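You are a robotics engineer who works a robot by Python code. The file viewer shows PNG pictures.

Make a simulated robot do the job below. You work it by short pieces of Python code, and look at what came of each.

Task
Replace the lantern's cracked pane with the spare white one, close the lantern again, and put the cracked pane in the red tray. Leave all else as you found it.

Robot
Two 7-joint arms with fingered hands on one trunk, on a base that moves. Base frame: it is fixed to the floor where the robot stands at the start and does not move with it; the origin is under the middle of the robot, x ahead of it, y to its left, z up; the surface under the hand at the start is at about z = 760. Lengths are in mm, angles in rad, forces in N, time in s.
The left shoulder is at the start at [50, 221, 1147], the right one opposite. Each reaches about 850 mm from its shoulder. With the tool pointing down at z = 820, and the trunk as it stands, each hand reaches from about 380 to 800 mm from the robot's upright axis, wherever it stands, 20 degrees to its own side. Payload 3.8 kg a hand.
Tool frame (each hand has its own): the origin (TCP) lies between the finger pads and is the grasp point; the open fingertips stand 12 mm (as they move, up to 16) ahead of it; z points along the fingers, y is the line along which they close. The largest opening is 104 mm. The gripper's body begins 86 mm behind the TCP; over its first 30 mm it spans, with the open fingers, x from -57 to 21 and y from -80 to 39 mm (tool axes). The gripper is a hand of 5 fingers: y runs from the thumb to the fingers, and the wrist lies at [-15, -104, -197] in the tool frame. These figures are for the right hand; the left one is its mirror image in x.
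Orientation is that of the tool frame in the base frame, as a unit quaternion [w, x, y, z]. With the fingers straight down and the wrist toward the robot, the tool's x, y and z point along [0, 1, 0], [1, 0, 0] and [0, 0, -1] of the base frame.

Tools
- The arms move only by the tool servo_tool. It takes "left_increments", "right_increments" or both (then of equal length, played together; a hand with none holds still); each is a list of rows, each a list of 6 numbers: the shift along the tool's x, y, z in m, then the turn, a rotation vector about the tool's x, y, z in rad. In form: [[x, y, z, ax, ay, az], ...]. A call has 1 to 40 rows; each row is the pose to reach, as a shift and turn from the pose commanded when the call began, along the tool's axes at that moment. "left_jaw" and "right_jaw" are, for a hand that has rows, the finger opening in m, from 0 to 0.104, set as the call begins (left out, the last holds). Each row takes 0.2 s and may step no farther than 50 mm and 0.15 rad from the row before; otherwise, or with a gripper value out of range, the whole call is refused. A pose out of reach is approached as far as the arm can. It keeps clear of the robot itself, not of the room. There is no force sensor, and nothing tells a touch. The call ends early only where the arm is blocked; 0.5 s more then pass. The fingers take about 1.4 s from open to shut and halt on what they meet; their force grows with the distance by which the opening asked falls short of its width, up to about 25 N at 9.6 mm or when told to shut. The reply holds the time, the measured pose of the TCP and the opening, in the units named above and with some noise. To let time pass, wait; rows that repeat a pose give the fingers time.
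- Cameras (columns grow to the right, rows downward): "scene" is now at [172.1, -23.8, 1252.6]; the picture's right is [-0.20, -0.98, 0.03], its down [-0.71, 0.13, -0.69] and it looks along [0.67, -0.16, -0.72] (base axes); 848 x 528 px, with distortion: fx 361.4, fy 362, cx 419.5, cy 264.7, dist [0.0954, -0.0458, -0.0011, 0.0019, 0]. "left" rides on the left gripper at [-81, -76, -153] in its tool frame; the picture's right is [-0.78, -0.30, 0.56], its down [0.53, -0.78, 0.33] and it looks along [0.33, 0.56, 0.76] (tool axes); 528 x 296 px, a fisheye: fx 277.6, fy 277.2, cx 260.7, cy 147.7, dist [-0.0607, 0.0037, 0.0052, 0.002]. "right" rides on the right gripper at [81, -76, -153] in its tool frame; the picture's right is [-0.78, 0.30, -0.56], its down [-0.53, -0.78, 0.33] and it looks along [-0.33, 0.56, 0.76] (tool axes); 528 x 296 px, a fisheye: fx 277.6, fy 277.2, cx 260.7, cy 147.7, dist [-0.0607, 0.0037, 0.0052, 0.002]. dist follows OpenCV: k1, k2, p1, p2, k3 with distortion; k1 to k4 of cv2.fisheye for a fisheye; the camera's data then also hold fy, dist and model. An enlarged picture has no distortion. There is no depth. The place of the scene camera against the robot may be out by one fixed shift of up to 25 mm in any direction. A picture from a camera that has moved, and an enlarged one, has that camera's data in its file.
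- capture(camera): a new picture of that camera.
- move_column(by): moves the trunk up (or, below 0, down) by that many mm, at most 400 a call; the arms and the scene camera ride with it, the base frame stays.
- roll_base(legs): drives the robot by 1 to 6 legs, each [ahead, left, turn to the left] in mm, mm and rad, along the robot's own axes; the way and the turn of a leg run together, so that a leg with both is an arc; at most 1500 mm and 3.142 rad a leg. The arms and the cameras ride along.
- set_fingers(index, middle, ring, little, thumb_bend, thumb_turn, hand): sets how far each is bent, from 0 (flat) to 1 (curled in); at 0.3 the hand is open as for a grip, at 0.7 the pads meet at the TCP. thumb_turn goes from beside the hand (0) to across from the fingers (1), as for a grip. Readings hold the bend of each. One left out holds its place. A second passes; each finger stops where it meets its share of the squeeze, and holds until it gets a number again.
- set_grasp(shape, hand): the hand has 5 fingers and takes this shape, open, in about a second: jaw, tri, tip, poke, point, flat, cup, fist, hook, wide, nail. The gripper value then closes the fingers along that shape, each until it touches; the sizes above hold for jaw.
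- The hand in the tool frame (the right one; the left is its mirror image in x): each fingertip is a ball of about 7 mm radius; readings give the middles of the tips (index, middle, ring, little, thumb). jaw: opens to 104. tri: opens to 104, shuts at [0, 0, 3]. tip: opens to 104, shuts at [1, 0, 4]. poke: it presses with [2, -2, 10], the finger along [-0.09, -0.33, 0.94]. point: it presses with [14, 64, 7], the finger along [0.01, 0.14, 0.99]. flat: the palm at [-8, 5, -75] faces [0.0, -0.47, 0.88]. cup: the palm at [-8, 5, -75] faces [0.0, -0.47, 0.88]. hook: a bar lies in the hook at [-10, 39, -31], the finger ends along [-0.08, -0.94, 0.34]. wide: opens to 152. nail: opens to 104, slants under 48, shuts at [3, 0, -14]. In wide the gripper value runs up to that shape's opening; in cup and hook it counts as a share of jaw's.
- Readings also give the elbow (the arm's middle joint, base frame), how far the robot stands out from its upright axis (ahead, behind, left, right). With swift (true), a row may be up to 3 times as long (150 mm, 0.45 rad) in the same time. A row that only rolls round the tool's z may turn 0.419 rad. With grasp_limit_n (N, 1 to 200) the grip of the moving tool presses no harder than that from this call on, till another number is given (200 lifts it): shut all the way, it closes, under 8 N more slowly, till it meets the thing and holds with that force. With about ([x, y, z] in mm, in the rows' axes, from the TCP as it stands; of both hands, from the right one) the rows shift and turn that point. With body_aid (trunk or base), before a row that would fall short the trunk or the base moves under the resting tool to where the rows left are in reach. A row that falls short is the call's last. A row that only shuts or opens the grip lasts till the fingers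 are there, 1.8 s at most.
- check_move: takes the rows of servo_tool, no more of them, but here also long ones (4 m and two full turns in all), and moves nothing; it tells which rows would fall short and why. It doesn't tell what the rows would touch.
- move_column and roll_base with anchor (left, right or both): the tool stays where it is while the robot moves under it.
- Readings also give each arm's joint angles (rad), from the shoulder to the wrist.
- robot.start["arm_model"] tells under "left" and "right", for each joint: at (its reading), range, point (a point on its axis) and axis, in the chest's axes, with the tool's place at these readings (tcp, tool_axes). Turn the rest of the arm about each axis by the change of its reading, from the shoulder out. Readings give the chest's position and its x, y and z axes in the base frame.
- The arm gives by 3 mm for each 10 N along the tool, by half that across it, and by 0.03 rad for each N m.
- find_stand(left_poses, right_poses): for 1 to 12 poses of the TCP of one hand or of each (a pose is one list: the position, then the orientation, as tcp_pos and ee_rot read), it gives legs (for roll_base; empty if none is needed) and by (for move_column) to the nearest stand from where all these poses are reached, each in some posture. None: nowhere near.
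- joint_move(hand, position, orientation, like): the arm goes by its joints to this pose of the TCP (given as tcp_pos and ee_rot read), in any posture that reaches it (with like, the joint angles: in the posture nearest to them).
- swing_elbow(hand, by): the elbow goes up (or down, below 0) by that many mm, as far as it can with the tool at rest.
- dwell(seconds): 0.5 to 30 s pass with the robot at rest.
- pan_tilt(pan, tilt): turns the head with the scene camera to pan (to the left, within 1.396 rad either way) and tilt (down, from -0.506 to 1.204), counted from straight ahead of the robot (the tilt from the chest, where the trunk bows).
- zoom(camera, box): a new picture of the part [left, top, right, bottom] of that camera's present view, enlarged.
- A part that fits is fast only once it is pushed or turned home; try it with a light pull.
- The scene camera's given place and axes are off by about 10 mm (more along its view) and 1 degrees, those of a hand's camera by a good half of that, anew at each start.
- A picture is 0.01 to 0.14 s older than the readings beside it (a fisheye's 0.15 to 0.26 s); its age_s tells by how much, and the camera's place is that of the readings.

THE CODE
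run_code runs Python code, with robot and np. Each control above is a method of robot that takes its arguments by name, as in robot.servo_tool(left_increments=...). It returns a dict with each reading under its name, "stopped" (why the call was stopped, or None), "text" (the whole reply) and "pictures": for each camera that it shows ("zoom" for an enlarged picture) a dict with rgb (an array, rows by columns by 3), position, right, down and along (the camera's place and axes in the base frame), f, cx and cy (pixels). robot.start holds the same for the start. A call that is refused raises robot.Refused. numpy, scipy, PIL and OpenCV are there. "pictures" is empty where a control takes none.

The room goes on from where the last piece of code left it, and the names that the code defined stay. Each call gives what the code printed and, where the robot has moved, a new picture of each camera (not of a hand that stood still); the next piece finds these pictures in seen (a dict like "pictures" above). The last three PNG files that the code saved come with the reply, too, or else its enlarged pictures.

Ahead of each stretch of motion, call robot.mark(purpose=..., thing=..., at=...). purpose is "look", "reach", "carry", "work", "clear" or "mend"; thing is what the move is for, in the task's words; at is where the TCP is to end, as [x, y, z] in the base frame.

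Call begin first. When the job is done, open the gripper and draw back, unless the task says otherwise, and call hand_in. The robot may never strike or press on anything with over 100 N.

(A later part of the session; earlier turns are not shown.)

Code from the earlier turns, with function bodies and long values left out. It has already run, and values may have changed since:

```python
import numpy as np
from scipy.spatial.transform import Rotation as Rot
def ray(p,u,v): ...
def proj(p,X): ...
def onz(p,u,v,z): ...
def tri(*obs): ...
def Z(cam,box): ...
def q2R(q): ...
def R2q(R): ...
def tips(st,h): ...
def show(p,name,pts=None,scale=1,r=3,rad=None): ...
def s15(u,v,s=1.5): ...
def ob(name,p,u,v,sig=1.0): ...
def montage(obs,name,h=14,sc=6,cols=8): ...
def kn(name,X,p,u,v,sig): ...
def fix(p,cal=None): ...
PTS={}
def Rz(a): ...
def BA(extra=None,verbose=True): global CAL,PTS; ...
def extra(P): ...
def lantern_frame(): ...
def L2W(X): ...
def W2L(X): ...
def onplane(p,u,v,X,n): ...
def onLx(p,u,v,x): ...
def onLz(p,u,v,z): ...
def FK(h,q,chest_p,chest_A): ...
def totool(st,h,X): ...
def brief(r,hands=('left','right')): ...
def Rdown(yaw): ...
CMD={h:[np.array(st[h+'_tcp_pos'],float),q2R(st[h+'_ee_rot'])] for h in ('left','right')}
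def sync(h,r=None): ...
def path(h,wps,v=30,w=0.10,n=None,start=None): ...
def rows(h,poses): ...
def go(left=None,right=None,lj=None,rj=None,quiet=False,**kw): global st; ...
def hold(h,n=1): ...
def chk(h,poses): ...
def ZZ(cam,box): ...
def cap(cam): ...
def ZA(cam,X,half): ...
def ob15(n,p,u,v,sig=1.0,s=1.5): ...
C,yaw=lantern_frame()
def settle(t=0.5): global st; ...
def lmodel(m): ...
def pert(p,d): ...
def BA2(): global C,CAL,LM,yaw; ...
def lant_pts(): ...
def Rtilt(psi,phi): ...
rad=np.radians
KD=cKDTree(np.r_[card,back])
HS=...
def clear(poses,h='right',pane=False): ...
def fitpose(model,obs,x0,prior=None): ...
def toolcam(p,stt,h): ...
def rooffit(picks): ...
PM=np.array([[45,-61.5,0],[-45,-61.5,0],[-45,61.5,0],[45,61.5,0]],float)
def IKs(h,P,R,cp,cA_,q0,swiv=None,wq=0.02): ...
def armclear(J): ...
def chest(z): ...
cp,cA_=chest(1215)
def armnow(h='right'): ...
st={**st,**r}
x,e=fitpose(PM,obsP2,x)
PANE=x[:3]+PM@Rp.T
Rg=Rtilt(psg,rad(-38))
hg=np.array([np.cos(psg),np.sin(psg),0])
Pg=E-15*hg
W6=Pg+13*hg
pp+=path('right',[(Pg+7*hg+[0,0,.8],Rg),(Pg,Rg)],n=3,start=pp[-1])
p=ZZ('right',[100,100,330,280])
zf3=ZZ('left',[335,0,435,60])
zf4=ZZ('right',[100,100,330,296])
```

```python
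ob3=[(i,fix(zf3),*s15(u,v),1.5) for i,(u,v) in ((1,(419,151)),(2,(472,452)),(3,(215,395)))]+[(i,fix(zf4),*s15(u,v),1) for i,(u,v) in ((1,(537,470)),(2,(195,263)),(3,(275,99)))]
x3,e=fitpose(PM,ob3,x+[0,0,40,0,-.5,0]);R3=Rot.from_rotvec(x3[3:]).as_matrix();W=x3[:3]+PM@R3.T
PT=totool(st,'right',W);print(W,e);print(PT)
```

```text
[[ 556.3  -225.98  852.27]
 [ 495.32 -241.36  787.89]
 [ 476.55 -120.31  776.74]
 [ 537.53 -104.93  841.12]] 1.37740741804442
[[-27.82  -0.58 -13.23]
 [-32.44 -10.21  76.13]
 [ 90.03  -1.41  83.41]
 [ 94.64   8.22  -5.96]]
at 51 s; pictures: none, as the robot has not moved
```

```python
def paneframe(PT):
    A,B,Cc,D=PT
    ex=(D-A+Cc-B);ex/=np.linalg.norm(ex);ez=(B-A+Cc-D);ez-=ex*(ez@ex);ez/=np.linalg.norm(ez);ey=np.cross(ez,ex)
    return np.array([ex,ey,ez]).T,(B+Cc)/2+1.5*ey
Rin,foot_t=paneframe(PT);print(np.degrees(Rot.from_matrix(Rin).as_rotvec()),foot_t)
ty=rad(-4.5);TC=np.array([541,-534.7,0]);tx=np.array([np.cos(ty),np.sin(ty),0])
FOOT=TC+62*tx;FOOT[2]=764.5
Rland=Rtilt(ty,rad(40))@Rin.T;Pland=FOOT-Rland@foot_t;print(Pland,R2q(Rland))
def clear2(poses):
    best={}
    for i,(p,R) in enumerate(poses):
        S=dict(HS);S.update({f'p{k}':(PT[k],3) for k in range(4)})
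        for k,(c,rr) in S.items():
            d=KD.query(p+R@np.array(c,float))[0]-rr
            if k not in best or d<best[k][0]: best[k]=(round(d),i)
    return sorted(best.items(),key=lambda x:x[1])[:4]
Wpre=Pland+[-4,-14,50]
p1=path('right',[([540,-238,890],Rtilt(rad(8),rad(-34))),([538,-400,938],Rtilt(rad(2),rad(-16))),([536,-565,952],Rtilt(rad(-3),rad(10))),([545,-600,915],Rtilt(rad(-6),rad(36))),(Wpre,Rland)],v=24,w=.085)
print(len(p1),clear2(p1),chk('right',p1))
q=np.array(st['right_joint angles']);o=[]
for P,R in p1[1::3]:
    q,e,J=IKs('right',P,R,cp,cA_,q,900);o.append((round(e),round(J[3][2]),round(armclear(J))))
print(o)
print(clear2(path('right',[(Pland,Rland),(Pland+[-25,2,-36],Rland)],v=5,start=p1[-1])))
```

```text
[ 6.03 -3.17  4.28] [28.68 -4.32 79.92]
[ 548.7  -568.38  823.42] [0.28 0.64 0.66 0.27]
26 [('p2', (27, 0)), ('cam', (38, 21)), ('p1', (55, 0)), ('br', (86, 21))] every row is in reach
right fingertips at the last pose, as now bent (base frame): [[549.0, -573.0, 875.0], [549.0, -588.0, 874.0], [495.0, -607.0, 916.0], [490.0, -619.0, 918.0], [540.0, -581.0, 866.0]]
[(0, 1020, -9), (0, 1012, 8), (0, 1007, 21), (0, 1004, 33), (0, 1006, 50), (0, 1003, 72), (0, 983, 84), (0, 965, 81), (0, 962, 72)]
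[('cam', (46, 0)), ('br', (91, 3)), ('wrist', (106, 20)), ('p3', (113, 20))]
at 51 s; pictures: scene
```

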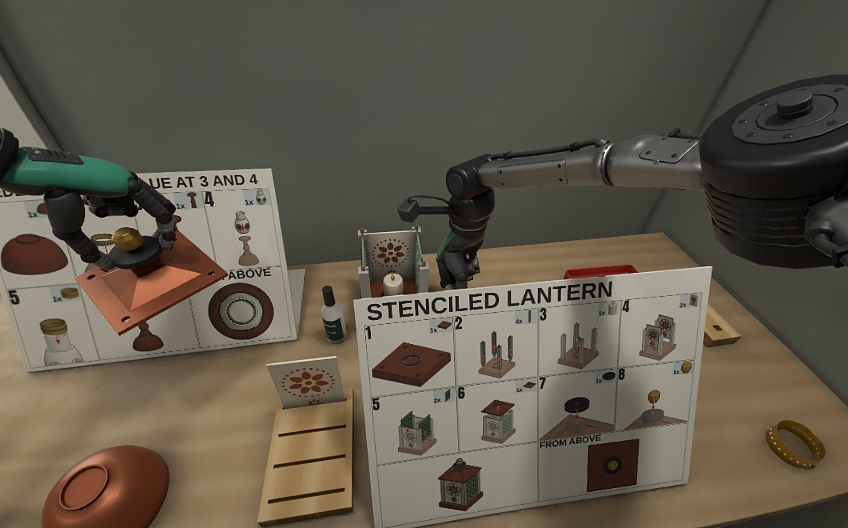

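```python
robot.mark(purpose='carry',thing="cracked pane to the red tray",at=list(Pland))
r=go(right=p1);armnow()
TRAY=np.array([[636.7,-469.8,783],[625.3,-614.6,783],[446.8,-600.4,783],[455.6,-454,783]])
def panew(): return np.array(st['right_tcp_pos'])+PT@q2R(st['right_ee_rot']).T
zy=ZZ('right',[60,90,330,296]);show(fix(zy),'a.png',np.r_[TRAY,panew()],scale=1.8)
```

```text
right err [-0.3   0.18 -1.42] rot err deg [-0.09 -0.02 -0.21]
t 58.7 stopped None
right [544.4, -582.2, 872.0] [0.279, 0.646, 0.656, 0.274] w 0.0 elbow [72.4, -398.1, 980.3] q [0.147, 0.592, 0.49, 1.143, 1.915, -0.641, -1.504]
   tips [[8.1, 6.0, 2.4], [-5.6, 3.8, 2.7], [-25.3, -4.1, -64.6], [-37.5, -6.4, -69.9], [2.1, -6.2, 1.6]] bend [0.71, 0.71, 1.0, 1.0, 0.69, 1.0]
elbow [  74.18 -395.11  978.04] wrist [ 330.09 -597.92  935.14] clear 105
at 59 s; pictures: scene, right, a.png
```

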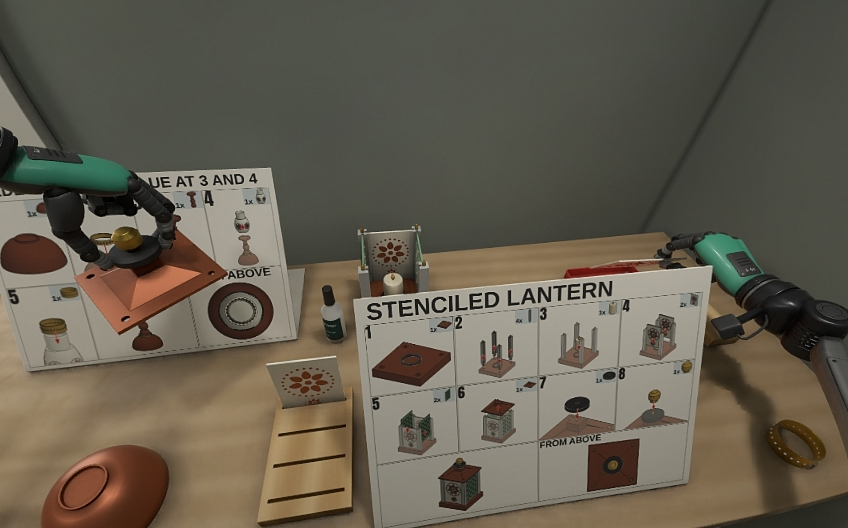

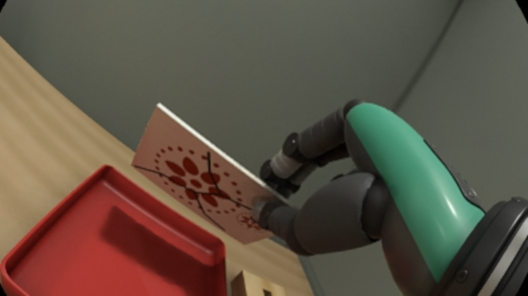

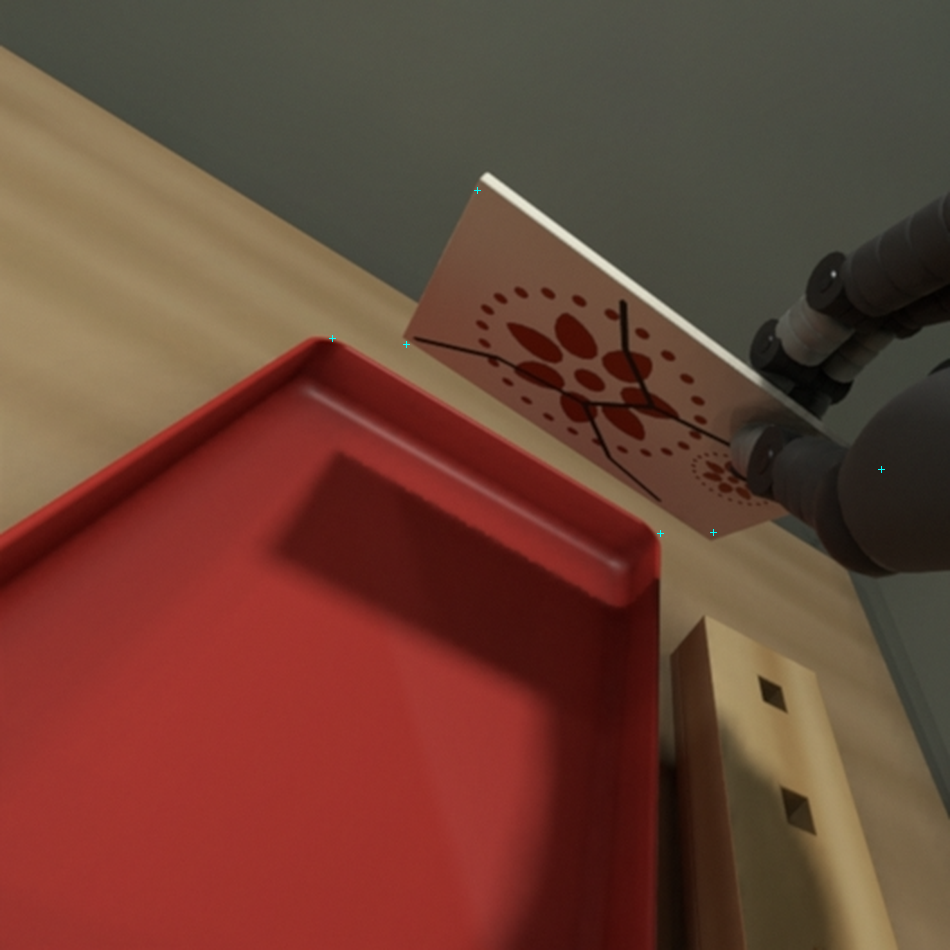

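```python
tcr=toolcam(zy,st,'right')
def inhand(picks,PT0,tc,s):
    A,B,Cc,D=PT0;ex=(A-B+D-Cc);ex/=np.linalg.norm(ex);ey=(D-A+Cc-B);ey/=np.linalg.norm(ey);R0=np.array([ex,ey,np.cross(ex,ey)]).T
    M=PM@R0.T;c=PT0.mean(0)
    x,e=fitpose(M,[(i,tc,*s15(*uv,s),1) for i,uv in picks.items()],np.r_[c,0,0,0],prior=np.array([2,2,2,.06,.06,.06]))
    print(e);return x[:3]+M@Rot.from_rotvec(x[3:]).as_matrix().T
PT=inhand({1:(712,541),2:(403,338),3:(480,181)},PT,tcr,1.8);print(PT)
Rin,foot_t=paneframe(PT);print(np.degrees(Rot.from_matrix(Rin).as_rotvec()),foot_t)
FOOT=TC+60*tx+[0,0.5,0];FOOT[2]=765.5
Rland=Rtilt(ty,rad(40))@Rin.T;Pland=FOOT-Rland@foot_t;print(Pland)
r=go(right=path('right',[(Pland+[0,0,26],Rland),(Pland,Rland)],v=11))
print(panew())
zy2=ZZ('right',[60,90,330,296]);show(fix(zy2),'a.png',np.r_[TRAY,panew()],scale=1.8)
```

```text
0.6939078473145089
[[-26.79  -3.65 -15.86]
 [-30.85 -13.96  73.46]
 [ 91.29  -1.28  80.48]
 [ 95.35   9.02  -8.84]]
[ 6.43 -2.94  6.09] [30.06 -6.14 77.13]
[ 550.25 -568.65  824.23]
right err [-0.25  1.65  0.17] rot err deg [-0.22  0.23 -0.01]
t 60.6 stopped None
right [550.0, -567.0, 824.4] [0.285, 0.634, 0.667, 0.269] w 0.0 elbow [100.4, -379.4, 968.6] q [0.236, 0.511, 0.515, 0.979, 1.943, -0.717, -1.735]
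   tips [[8.1, 6.0, 2.4], [-7.1, 4.3, 4.3], [-25.3, -4.1, -64.6], [-37.5, -6.4, -69.9], [2.1, -6.2, 1.6]] bend [0.71, 0.71, 1.0, 1.0, 0.7, 1.0]
[[ 536.95 -593.9   833.81]
 [ 594.35 -598.72  764.66]
 [ 604.02 -476.1   764.14]
 [ 546.62 -471.28  833.29]]
at 61 s; pictures: scene, right, a.png
```

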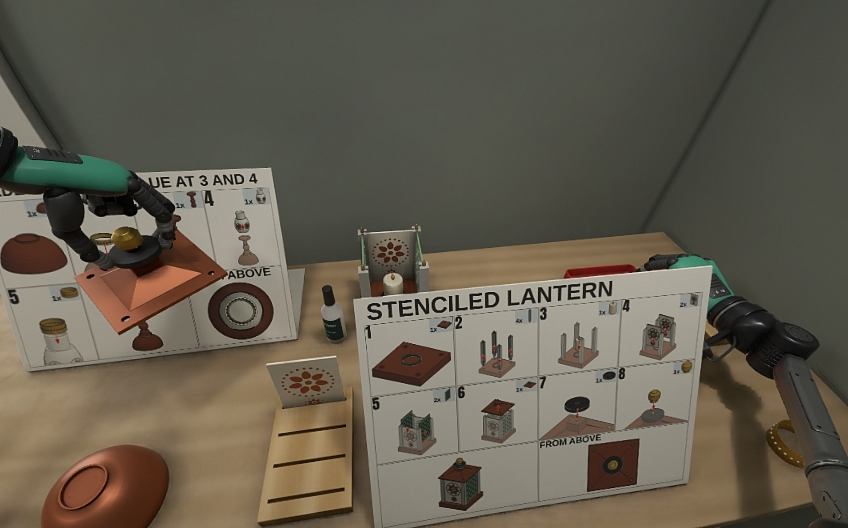

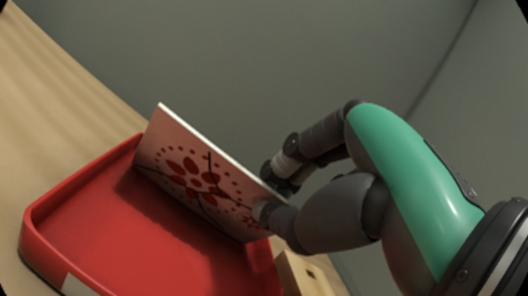

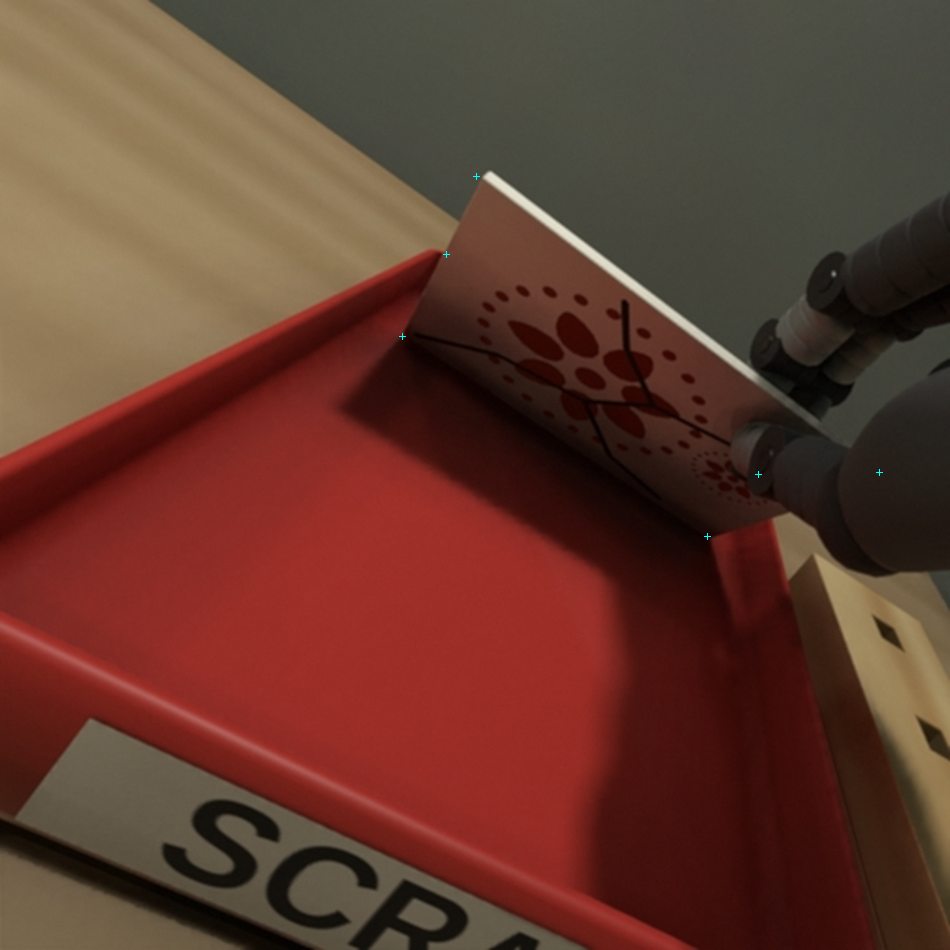

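```python
P0=CMD['right'][0].copy()
arc=[(P0-77*(np.sin(a)-np.sin(rad(40)))*tx+[0,0,-77*(np.cos(rad(40))-np.cos(a))-1.5],Rland) for a in rad(np.array([41,45,51,57,63,68,72,73]))]
print(arc[-1][0],chk('right',arc))
r=go(right=arc,rj=0,grasp_limit_n=4)
zy2=ZZ('right',[60,90,330,296]);show(fix(zy2),'a.png',np.r_[TRAY,tips(st,'right')],scale=1.8);print(tips(st,'right'))
```

```text
[ 526.18 -566.75  786.25] every row is in reach
right fingertips at the last pose, as now bent (base frame): [[531.0, -558.0, 788.0], [531.0, -573.0, 787.0], [476.0, -591.0, 829.0], [472.0, -603.0, 832.0], [522.0, -566.0, 780.0]]
right err [-0.58  1.05  2.35] rot err deg [-0.14 -0.21  0.03]
t 62.5 stopped None
right [525.6, -565.7, 788.6] [0.287, 0.633, 0.666, 0.272] w 1.3 elbow [92.6, -364.8, 962.3] q [0.222, 0.463, 0.586, 0.902, 1.983, -0.791, -1.874]
   tips [[8.6, 7.0, 4.7], [-9.4, 7.6, 4.7], [-25.7, -4.3, -62.4], [-35.7, -6.0, -68.7], [-0.1, -10.1, 2.8]] bend [0.7, 0.69, 1.0, 1.0, 0.69, 1.0]
[[ 533.52 -556.76  790.12]
 [ 534.56 -574.7   791.24]
 [ 478.22 -591.52  829.35]
 [ 472.82 -601.59  832.83]
 [ 520.7  -566.32  779.35]]
at 63 s; pictures: scene, right, a.png
```

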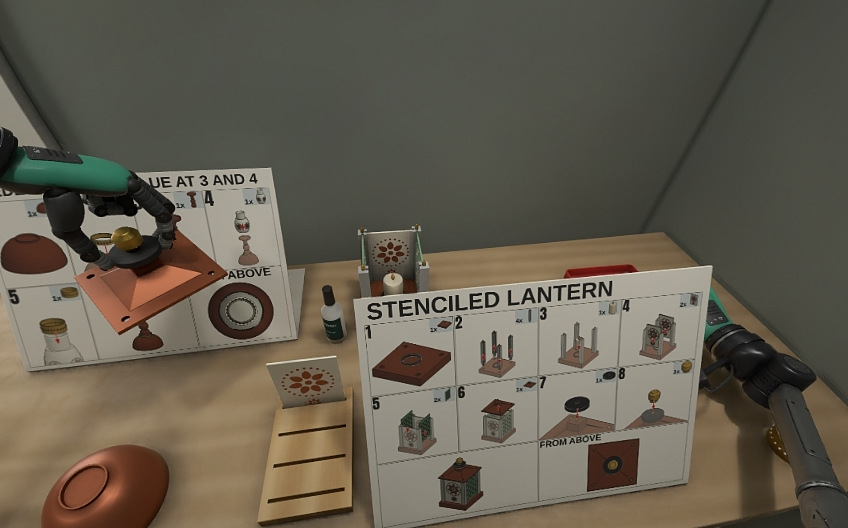

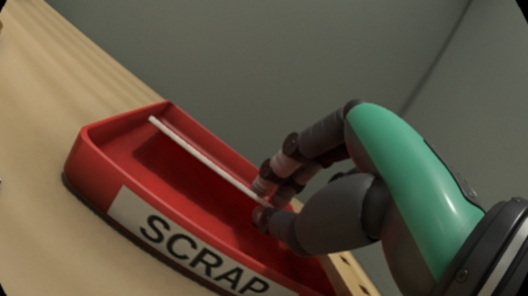

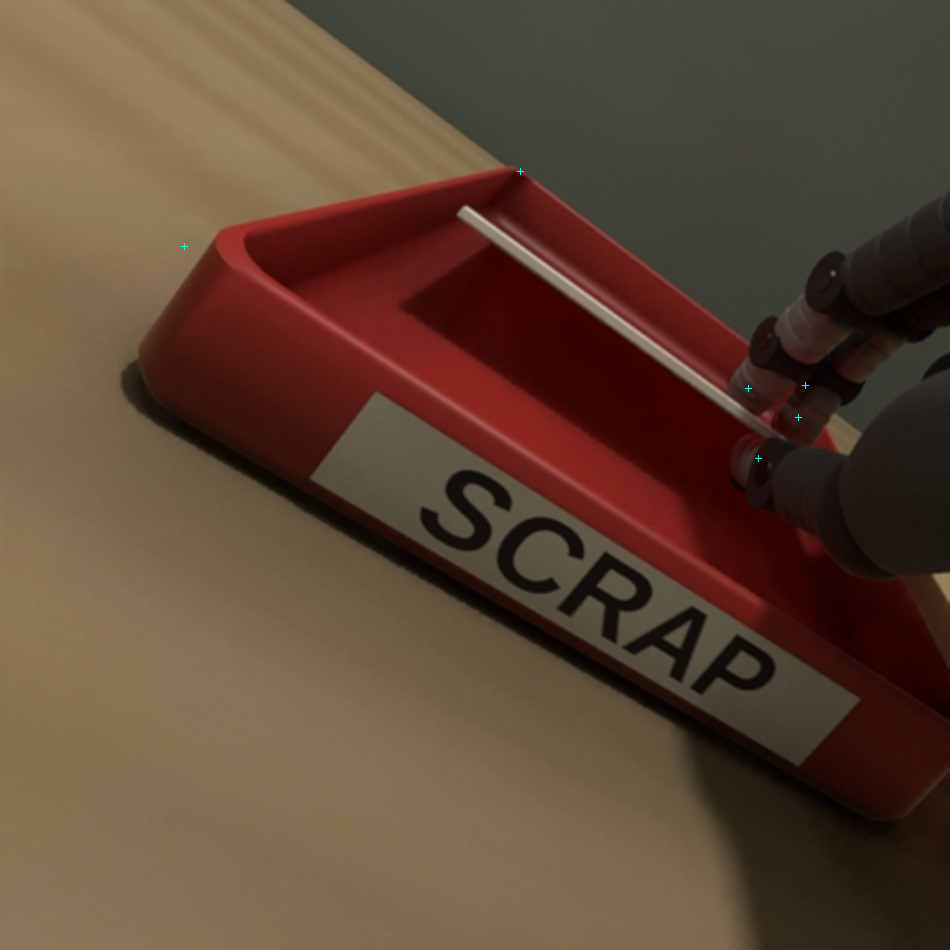

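```python
P0=CMD['right'][0].copy()
robot.mark(purpose='clear',thing="cracked pane in the red tray",at=list(P0-22*tx+[0,0,3]))
r=go(right=hold('right',1)+path('right',[(P0-22*tx+[0,0,2],Rland)],n=5),rj=19)
zy2=ZZ('right',[60,90,330,296]);show(fix(zy2),'a.png',np.r_[TRAY,tips(st,'right')],scale=1.8);print(tips(st,'right'))
```

```text
right err [-1.05  1.33  0.85] rot err deg [-0.22  0.23 -0.01]
t 64.9 stopped None
right [503.2, -563.7, 789.1] [0.285, 0.634, 0.667, 0.269] w 20.3 elbow [68.1, -362.9, 958.6] q [0.122, 0.459, 0.592, 1.002, 2.011, -0.773, -1.836]
   tips [[9.2, 16.2, 3.1], [-9.4, 17.4, 4.1], [-25.5, -7.5, -55.3], [-35.8, -8.2, -62.3], [0.3, -19.1, 2.6]] bend [0.62, 0.62, 0.95, 0.96, 0.61, 1.0]
[[ 516.33 -553.68  798.25]
 [ 518.52 -572.2   799.15]
 [ 459.01 -589.41  823.02]
 [ 453.83 -599.72  827.77]
 [ 491.84 -564.4   773.54]]
at 65 s; pictures: scene, right, a.png
```

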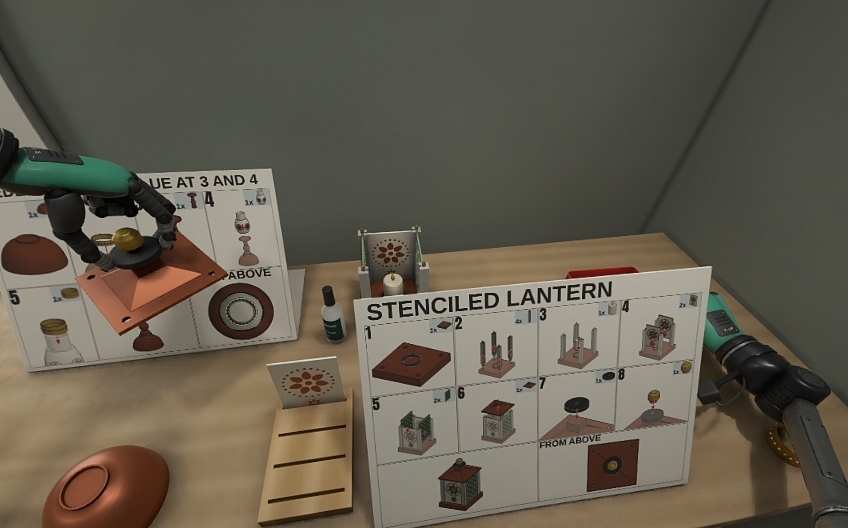

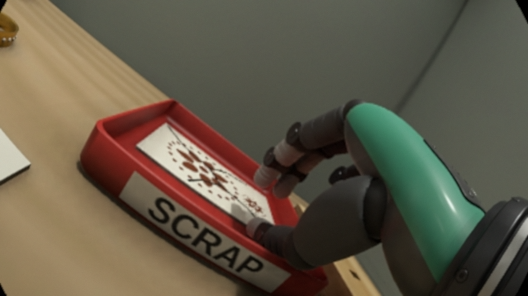

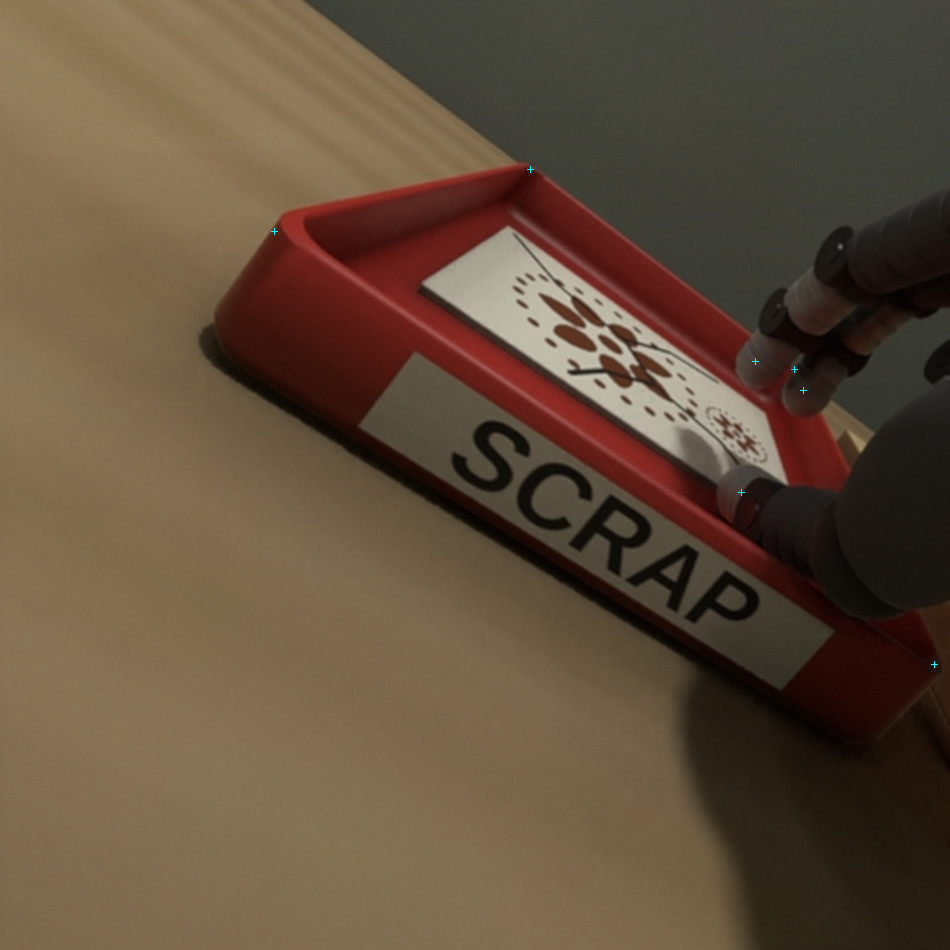

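```python
RR=Rdown(yaw);G=L2W([-49,0,0])
q0=np.array([0.8,0.25,-0.65,1.4,0.1,-1.4,0.7])
for cz in (1215,1305):
    cp,cA_=chest(cz)
    for P in ([G[0],G[1],893],[445,60,874]):
        out=[]
        for ez in (900,1000,1040,1080,1120):
            q,e,J=IKs('right',np.array(P,float),RR,cp,cA_,q0,ez);out.append((round(e),np.round(J[3]).tolist(),round(armclear(J)),round(float(q[5]),2)))
        print(cz,P,out)
print(clear([(np.array([445,60,z]),RR) for z in range(870,1060,10)],pane=True))
zk2=ZA('scene',[443,60,835],45);show(fix(zk2),'a.png',[PTS['spL'],PTS['spR']],scale=1.5)
zk3=ZZ('left',[395,40,475,170]);show(fix(zk3),'b.png',[PTS['spL'],PTS['spR']],scale=1.8)
```

```text
1215 [np.float64(578.3919562153795), np.float64(-86.81824615825371), 893] [(0, [181.0, -178.0, 963.0], 11, -1.45), (0, [224.0, -288.0, 1000.0], 16, -1.45), (0, [246.0, -326.0, 1040.0], 26, -1.4), (0, [263.0, -346.0, 1080.0], 35, -1.32), (0, [276.0, -355.0, 1120.0], 50, -1.24)]
1215 [445, 60, 874] [(0, [115.0, -148.0, 940.0], 91, -1.59), (0, [233.0, -250.0, 1000.0], 67, -1.69), (0, [266.0, -266.0, 1040.0], 59, -1.65), (0, [290.0, -272.0, 1080.0], 58, -1.59), (0, [307.0, -270.0, 1120.0], 66, -1.52)]
1305 [np.float64(578.3919562153795), np.float64(-86.81824615825371), 893] [(0, [158.0, -181.0, 1051.0], 33, -1.18), (0, [158.0, -181.0, 1051.0], 33, -1.18), (0, [158.0, -181.0, 1051.0], 33, -1.18), (0, [198.0, -273.0, 1080.0], 39, -1.19), (0, [227.0, -309.0, 1120.0], 48, -1.15)]
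1305 [445, 60, 874] [(0, [91.0, -157.0, 1028.0], 92, -1.33), (0, [91.0, -157.0, 1028.0], 92, -1.33), (0, [143.0, -208.0, 1040.0], 91, -1.41), (0, [203.0, -246.0, 1080.0], 88, -1.44), (0, [241.0, -257.0, 1120.0], 86, -1.41)]
[('palm', (23, 6)), ('base', (27, 0)), ('lit', (28, 11)), ('p-45-11', (35, 14)), ('kn', (41, 8))]
at 65 s; pictures: a.png, b.png
```

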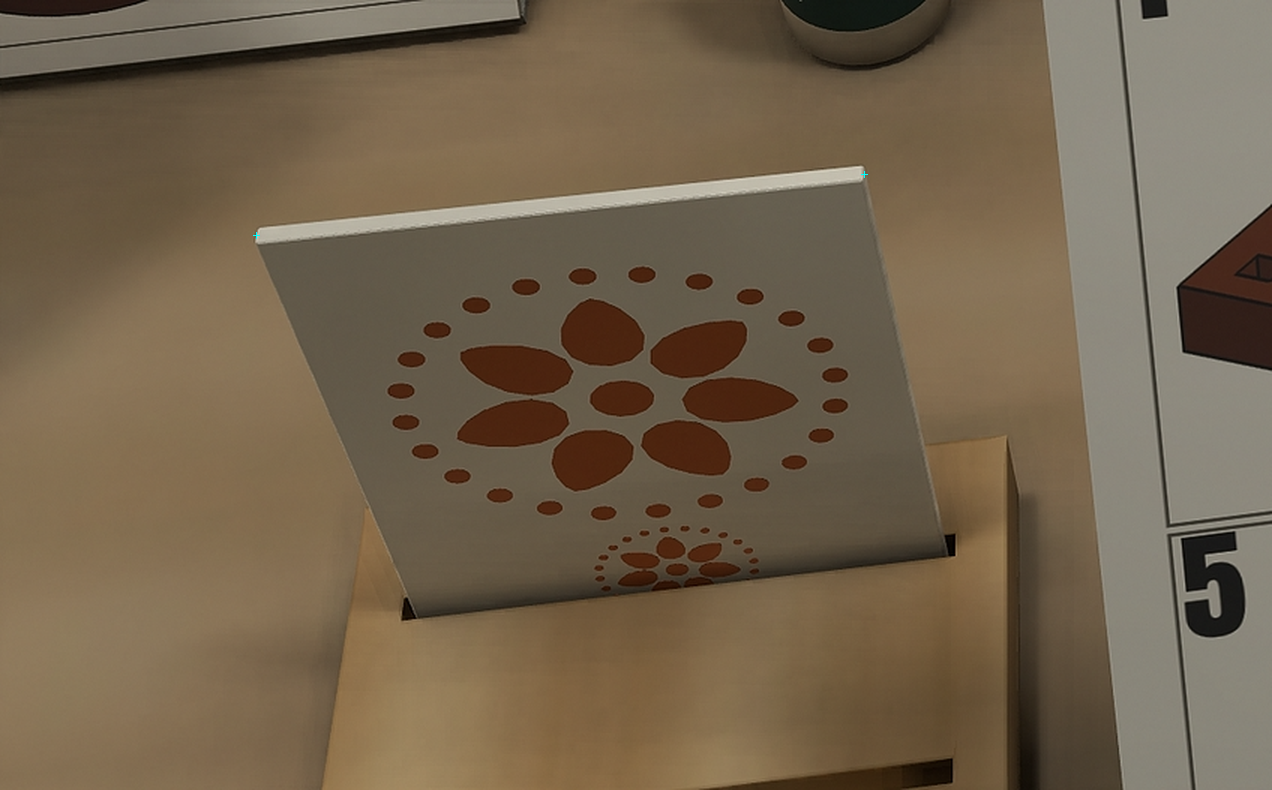

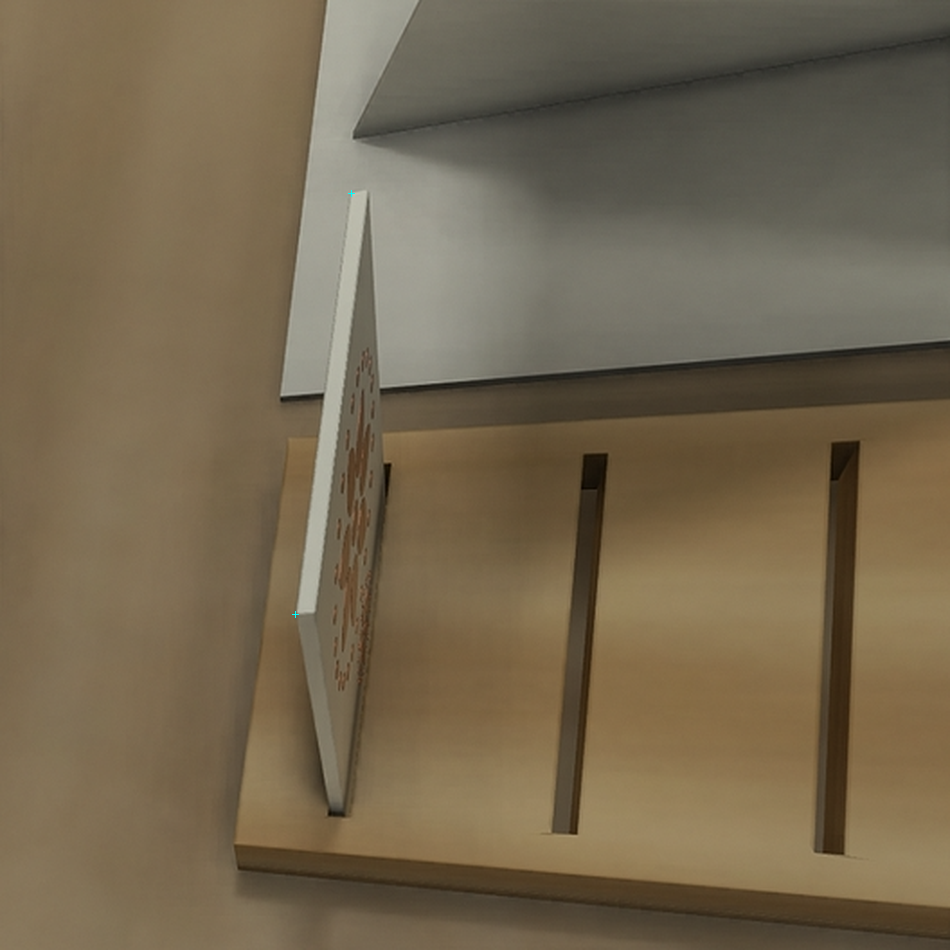

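```python
for n,a,b in (('TL',(257,236),(307,613)),('TR',(864,174),(359,191)),('slotL',(417,617),(344,812))):
    print(n,tri((fix(zk2),*s15(*a)),(fix(zk3),*s15(*b,1.8))))
P0=CMD['right'][0].copy()
Pu=np.array([512,-596,840.]);Ru=Rtilt(rad(-2),rad(38))
pp=path('right',[(P0+[0,-4,22],Rland),(Pu,Ru)],v=20)
print(clear(pp+[(Pu+[0,0,k],Ru) for k in range(0,100,10)]))
robot.mark(purpose='clear',thing="red tray",at=list(Pu+[0,0,90]))
r=go(right=pp,rj=36)
r=robot.move_column(by=90,anchor='left');st={**st,**r};brief(r);print(r['chest position']);sync('right')
```

```text
TL (array([446.68, 105.26, 889.73]), [0.6, 0.6])
TR (array([439.74,  15.41, 889.67]), [0.4, 0.4])
slotL (array([440.67, 105.66, 780.  ]), [0.6, 0.6])
[('cam', (37, 1)), ('br', (82, 0)), ('wrist', (107, 0)), ('w2', (112, 0)), ('base', (126, 1))]
right err [-0.8  1.  -0.9] rot err deg [-0.03  0.11 -0.15]
t 66.3 stopped None
right [511.2, -595.0, 839.1] [0.234, 0.681, 0.656, 0.225] w 35.8 elbow [48.5, -407.0, 985.1] q [0.021, 0.654, 0.461, 1.19, 1.831, -0.571, -1.323]
   tips [[8.9, 24.6, 4.6], [-9.4, 24.8, 4.1], [-25.5, -7.5, -55.3], [-35.8, -8.2, -62.3], [0.8, -26.0, 3.2]] bend [0.56, 0.56, 0.95, 0.96, 0.56, 1.0]
t 68.5 stopped None
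left [558.2, 232.3, 1015.2] [0.0, 0.953, 0.302, -0.001] w 40.3 elbow [198.7, 437.6, 1226.1] q [1.129, 0.913, -1.162, 1.396, 1.662, -1.012, -0.639]
   tips [[-8.5, 28.1, 4.4], [8.4, 26.5, 3.1], [24.9, -3.6, -64.6], [37.4, -6.2, -71.1], [0.3, -31.0, 3.2]] bend [0.53, 0.55, 1.0, 1.0, 0.55, 1.0]
right [512.2, -596.0, 929.1] [0.235, 0.68, 0.656, 0.226] w 35.8 elbow [71.7, -372.3, 1060.3] q [0.162, 0.489, 0.642, 1.11, 1.511, -0.74, -1.333]
   tips [[8.9, 24.6, 4.6], [-9.4, 24.8, 4.1], [-25.5, -7.5, -55.3], [-35.8, -8.2, -62.3], [0.8, -26.0, 3.2]] bend [0.56, 0.56, 0.95, 0.96, 0.56, 1.0]
[-23.7, 0.2, 1305.3]
at 68 s; pictures: scene, right
```

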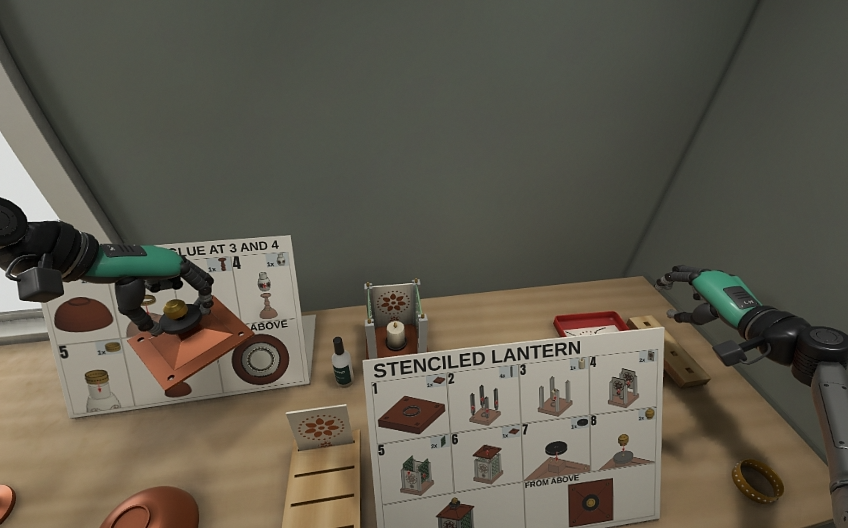

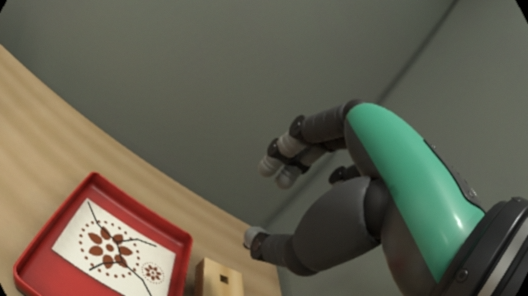

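```python
ys=rad(-4.6);RS=Rdown(ys);PS=np.array([445.0,60.2,875.0])
p1=path('right',[([528,-560,1005],Rtilt(rad(-3),rad(17))),([535,-400,1025],Rtilt(ys,rad(2))),([520,-60,1015],RS),([468,56,985],RS),(PS+[0,0,42],RS)],v=40,w=.12)
print(len(p1),clear(p1),chk('right',p1))
cp,cA_=chest(1305);q=np.array(st['right_joint angles']);o=[]
for P,R in p1[1::3]:
    q,e,J=IKs('right',P,R,cp,cA_,q,900);o.append((round(e),round(J[3][2]),round(armclear(J))))
print(o)
assert clear(p1)[0][1][0]>18
robot.mark(purpose='reach',thing="spare white pane",at=list(PS))
r=go(right=p1+[p1[-1]]);armnow()
zsp=ZZ('right',[130,110,330,290]);show(fix(zsp),'a.png',np.r_[[PTS['spL'],PTS['spR']],tips(st,'right')],scale=1.6)
zh4=ZZ('left',[200,100,400,296]);show(zh4,'b.png',scale=1.5)
```

```text
23 [('palm', (23, 22)), ('base', (36, 22)), ('lit', (39, 20)), ('kn', (48, 21)), ('cam', (52, 0))] every row is in reach
right fingertips at the last pose, as now bent (base frame): [[469.0, 68.0, 914.0], [467.0, 50.0, 914.0], [434.0, 36.0, 973.0], [432.0, 25.0, 980.0], [417.0, 63.0, 915.0]]
[(0, 1060, 130), (0, 1072, 122), (0, 1059, 118), (0, 1045, 120), (0, 1041, 126), (0, 1048, 132), (0, 1048, 145), (0, 1031, 114)]
right err [-0.9  1.2  0.6] rot err deg [ 0.17  0.16 -0.18]
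t 73.7 stopped None
right [444.1, 61.4, 917.6] [-0.002, 0.736, 0.677, 0.0] w 35.8 elbow [179.7, -230.2, 1062.7] q [0.565, 0.117, -1.051, 1.651, -0.049, -1.545, 1.124]
   tips [[8.9, 24.6, 4.6], [-9.4, 24.8, 4.1], [-25.5, -7.5, -55.3], [-35.8, -8.2, -62.3], [0.8, -26.0, 3.2]] bend [0.56, 0.56, 0.95, 0.96, 0.56, 1.0]
elbow [ 180.53 -229.33 1061.9 ] wrist [ 339.34   54.16 1115.51] clear 111
at 74 s; pictures: scene, right, a.png, b.png
```

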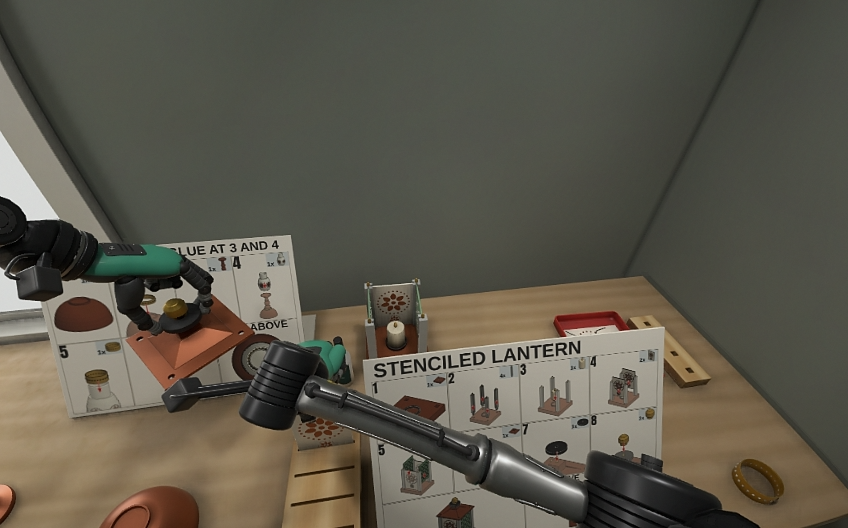

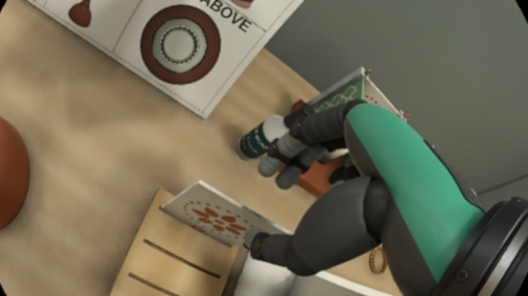

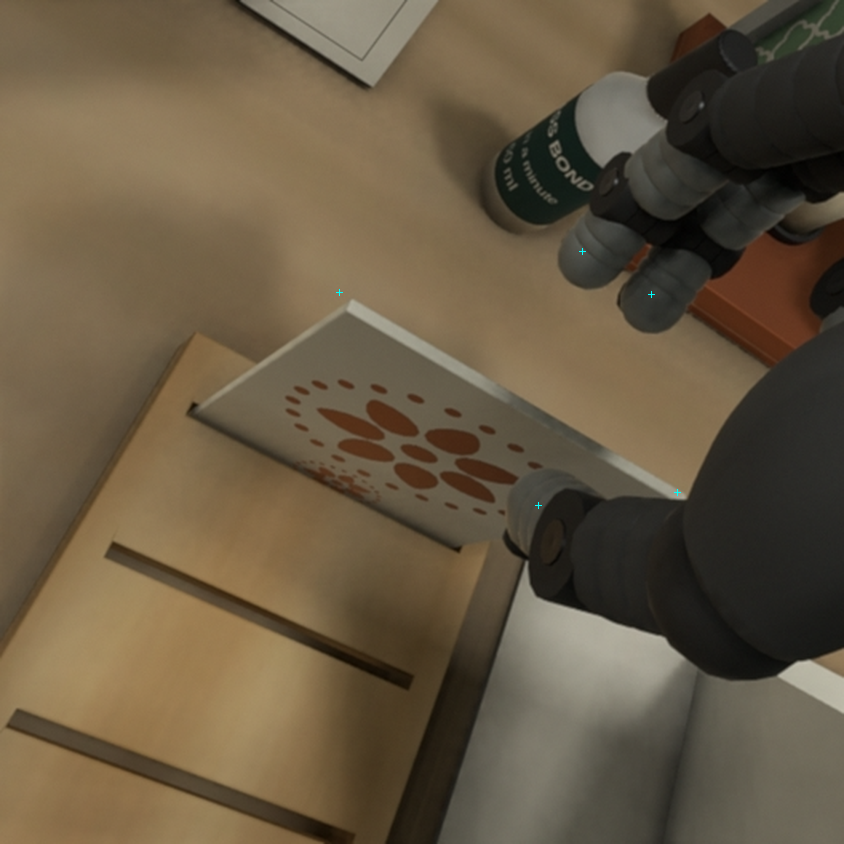

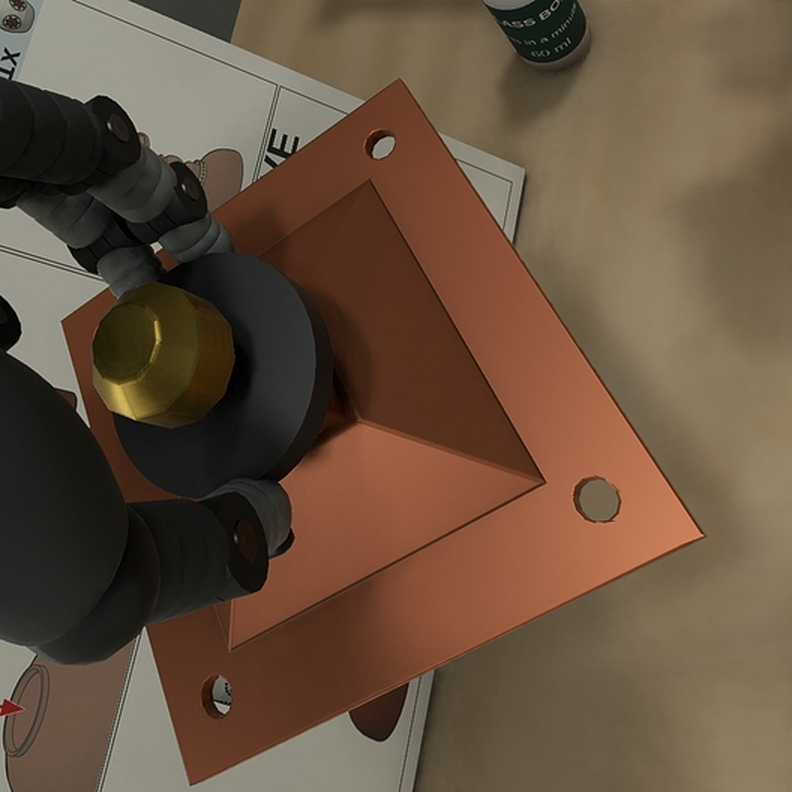

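```python
print(onz(fix(zsp),*s15(349,305,1.6),889),onz(fix(zsp),*s15(600,452,1.6),889))
r=go(right=path('right',[(PS+[0,-.5,.5],RS)],v=14)+[(PS+[0,-.5,.5],RS)]*2,rj=20)
zsp=ZZ('right',[130,110,330,290]);show(fix(zsp),'a.png',np.r_[[PTS['spL'],PTS['spR']],tips(st,'right')],scale=1.6)
```

```text
[446.5  102.73 889.  ] [441.29  38.22 889.  ]
right err [-1.6  0.5 -0.4] rot err deg [ 0.17  0.16 -0.18]
t 75.1 stopped None
right [443.4, 60.2, 875.1] [-0.002, 0.736, 0.677, 0.0] w 20.8 elbow [166.4, -227.4, 1052.8] q [0.525, 0.115, -1.073, 1.562, -0.086, -1.44, 1.157]
   tips [[9.0, 17.2, 3.8], [-9.5, 17.7, 3.4], [-25.5, -7.5, -55.3], [-35.9, -8.4, -60.7], [-1.0, -18.3, 3.1]] bend [0.63, 0.63, 0.95, 0.96, 0.62, 1.0]
at 75 s; pictures: scene, right, a.png
```

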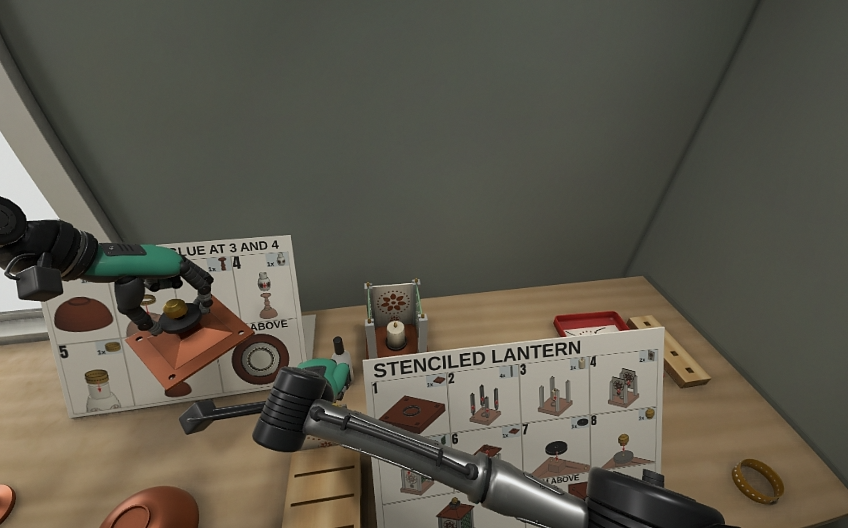

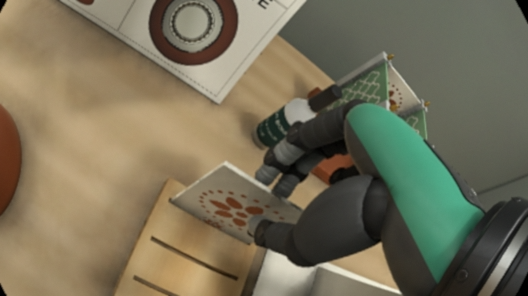

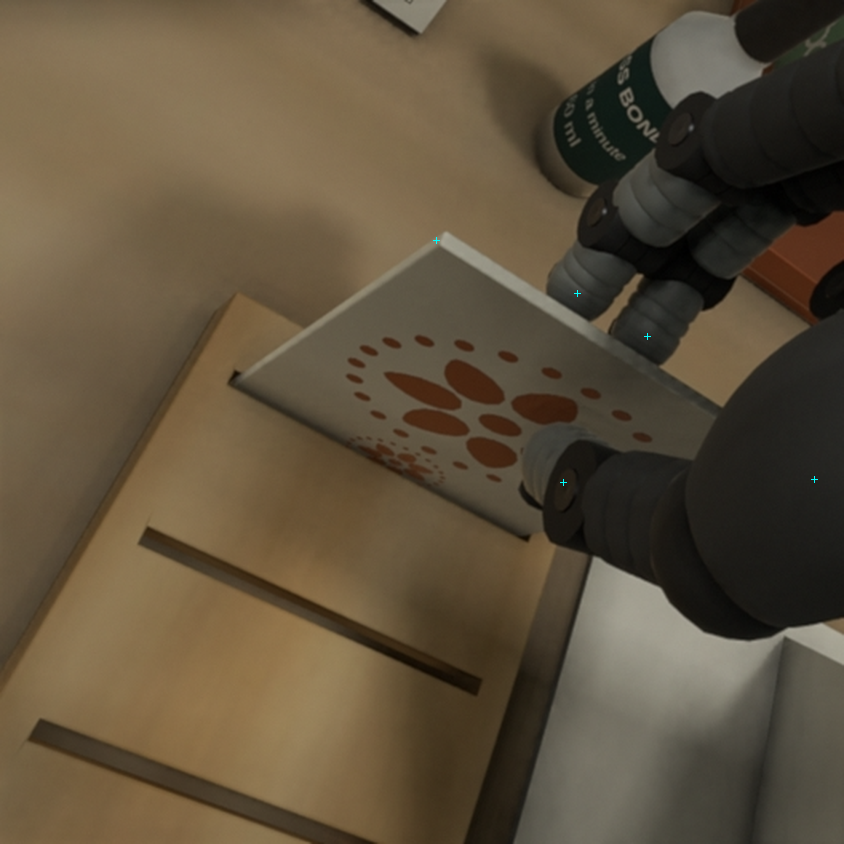

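```python
r=go(right=hold('right',2),rj=0,grasp_limit_n=22)
robot.mark(purpose='carry',thing="spare white pane to the lantern",at=[G[0],G[1],1040])
P0=CMD['right'][0].copy()
r=go(right=path('right',[(P0+[0,0,40],RS)],v=9))
zsp=ZZ('right',[150,140,310,290]);show(fix(zsp),'a.png',np.r_[tips(st,'right')],scale=1.6)
zsl=ZZ('left',[395,30,475,170]);show(fix(zsl),'b.png',scale=1.8)
```

```text
right err [-1.4  0.1 -0.4] rot err deg [ 0.17  0.16 -0.18]
t 76.7 stopped None
right [443.6, 59.8, 875.1] [-0.002, 0.736, 0.677, 0.0] w 0.3 elbow [166.4, -227.4, 1052.8] q [0.527, 0.115, -1.073, 1.562, -0.086, -1.44, 1.157]
   tips [[8.7, 5.3, 3.0], [-6.3, 5.4, 3.9], [-25.4, -7.0, -59.5], [-36.1, -6.6, -65.2], [0.5, -5.9, 3.6]] bend [0.71, 0.7, 0.97, 0.99, 0.7, 1.0]
right err [-2.4  0.   1.4] rot err deg [ 0.17  0.16 -0.18]
t 78.3 stopped None
right [442.6, 59.7, 916.9] [-0.002, 0.736, 0.677, 0.0] w 0.3 elbow [182.5, -229.4, 1064.1] q [0.567, 0.12, -1.056, 1.653, -0.045, -1.543, 1.131]
   tips [[8.7, 5.3, 3.0], [-7.6, 5.4, 3.6], [-25.0, -5.6, -65.6], [-36.8, -4.5, -69.9], [0.5, -5.9, 3.6]] bend [0.71, 0.7, 1.0, 1.0, 0.7, 1.0]
at 78 s; pictures: scene, right, a.png, b.png
```

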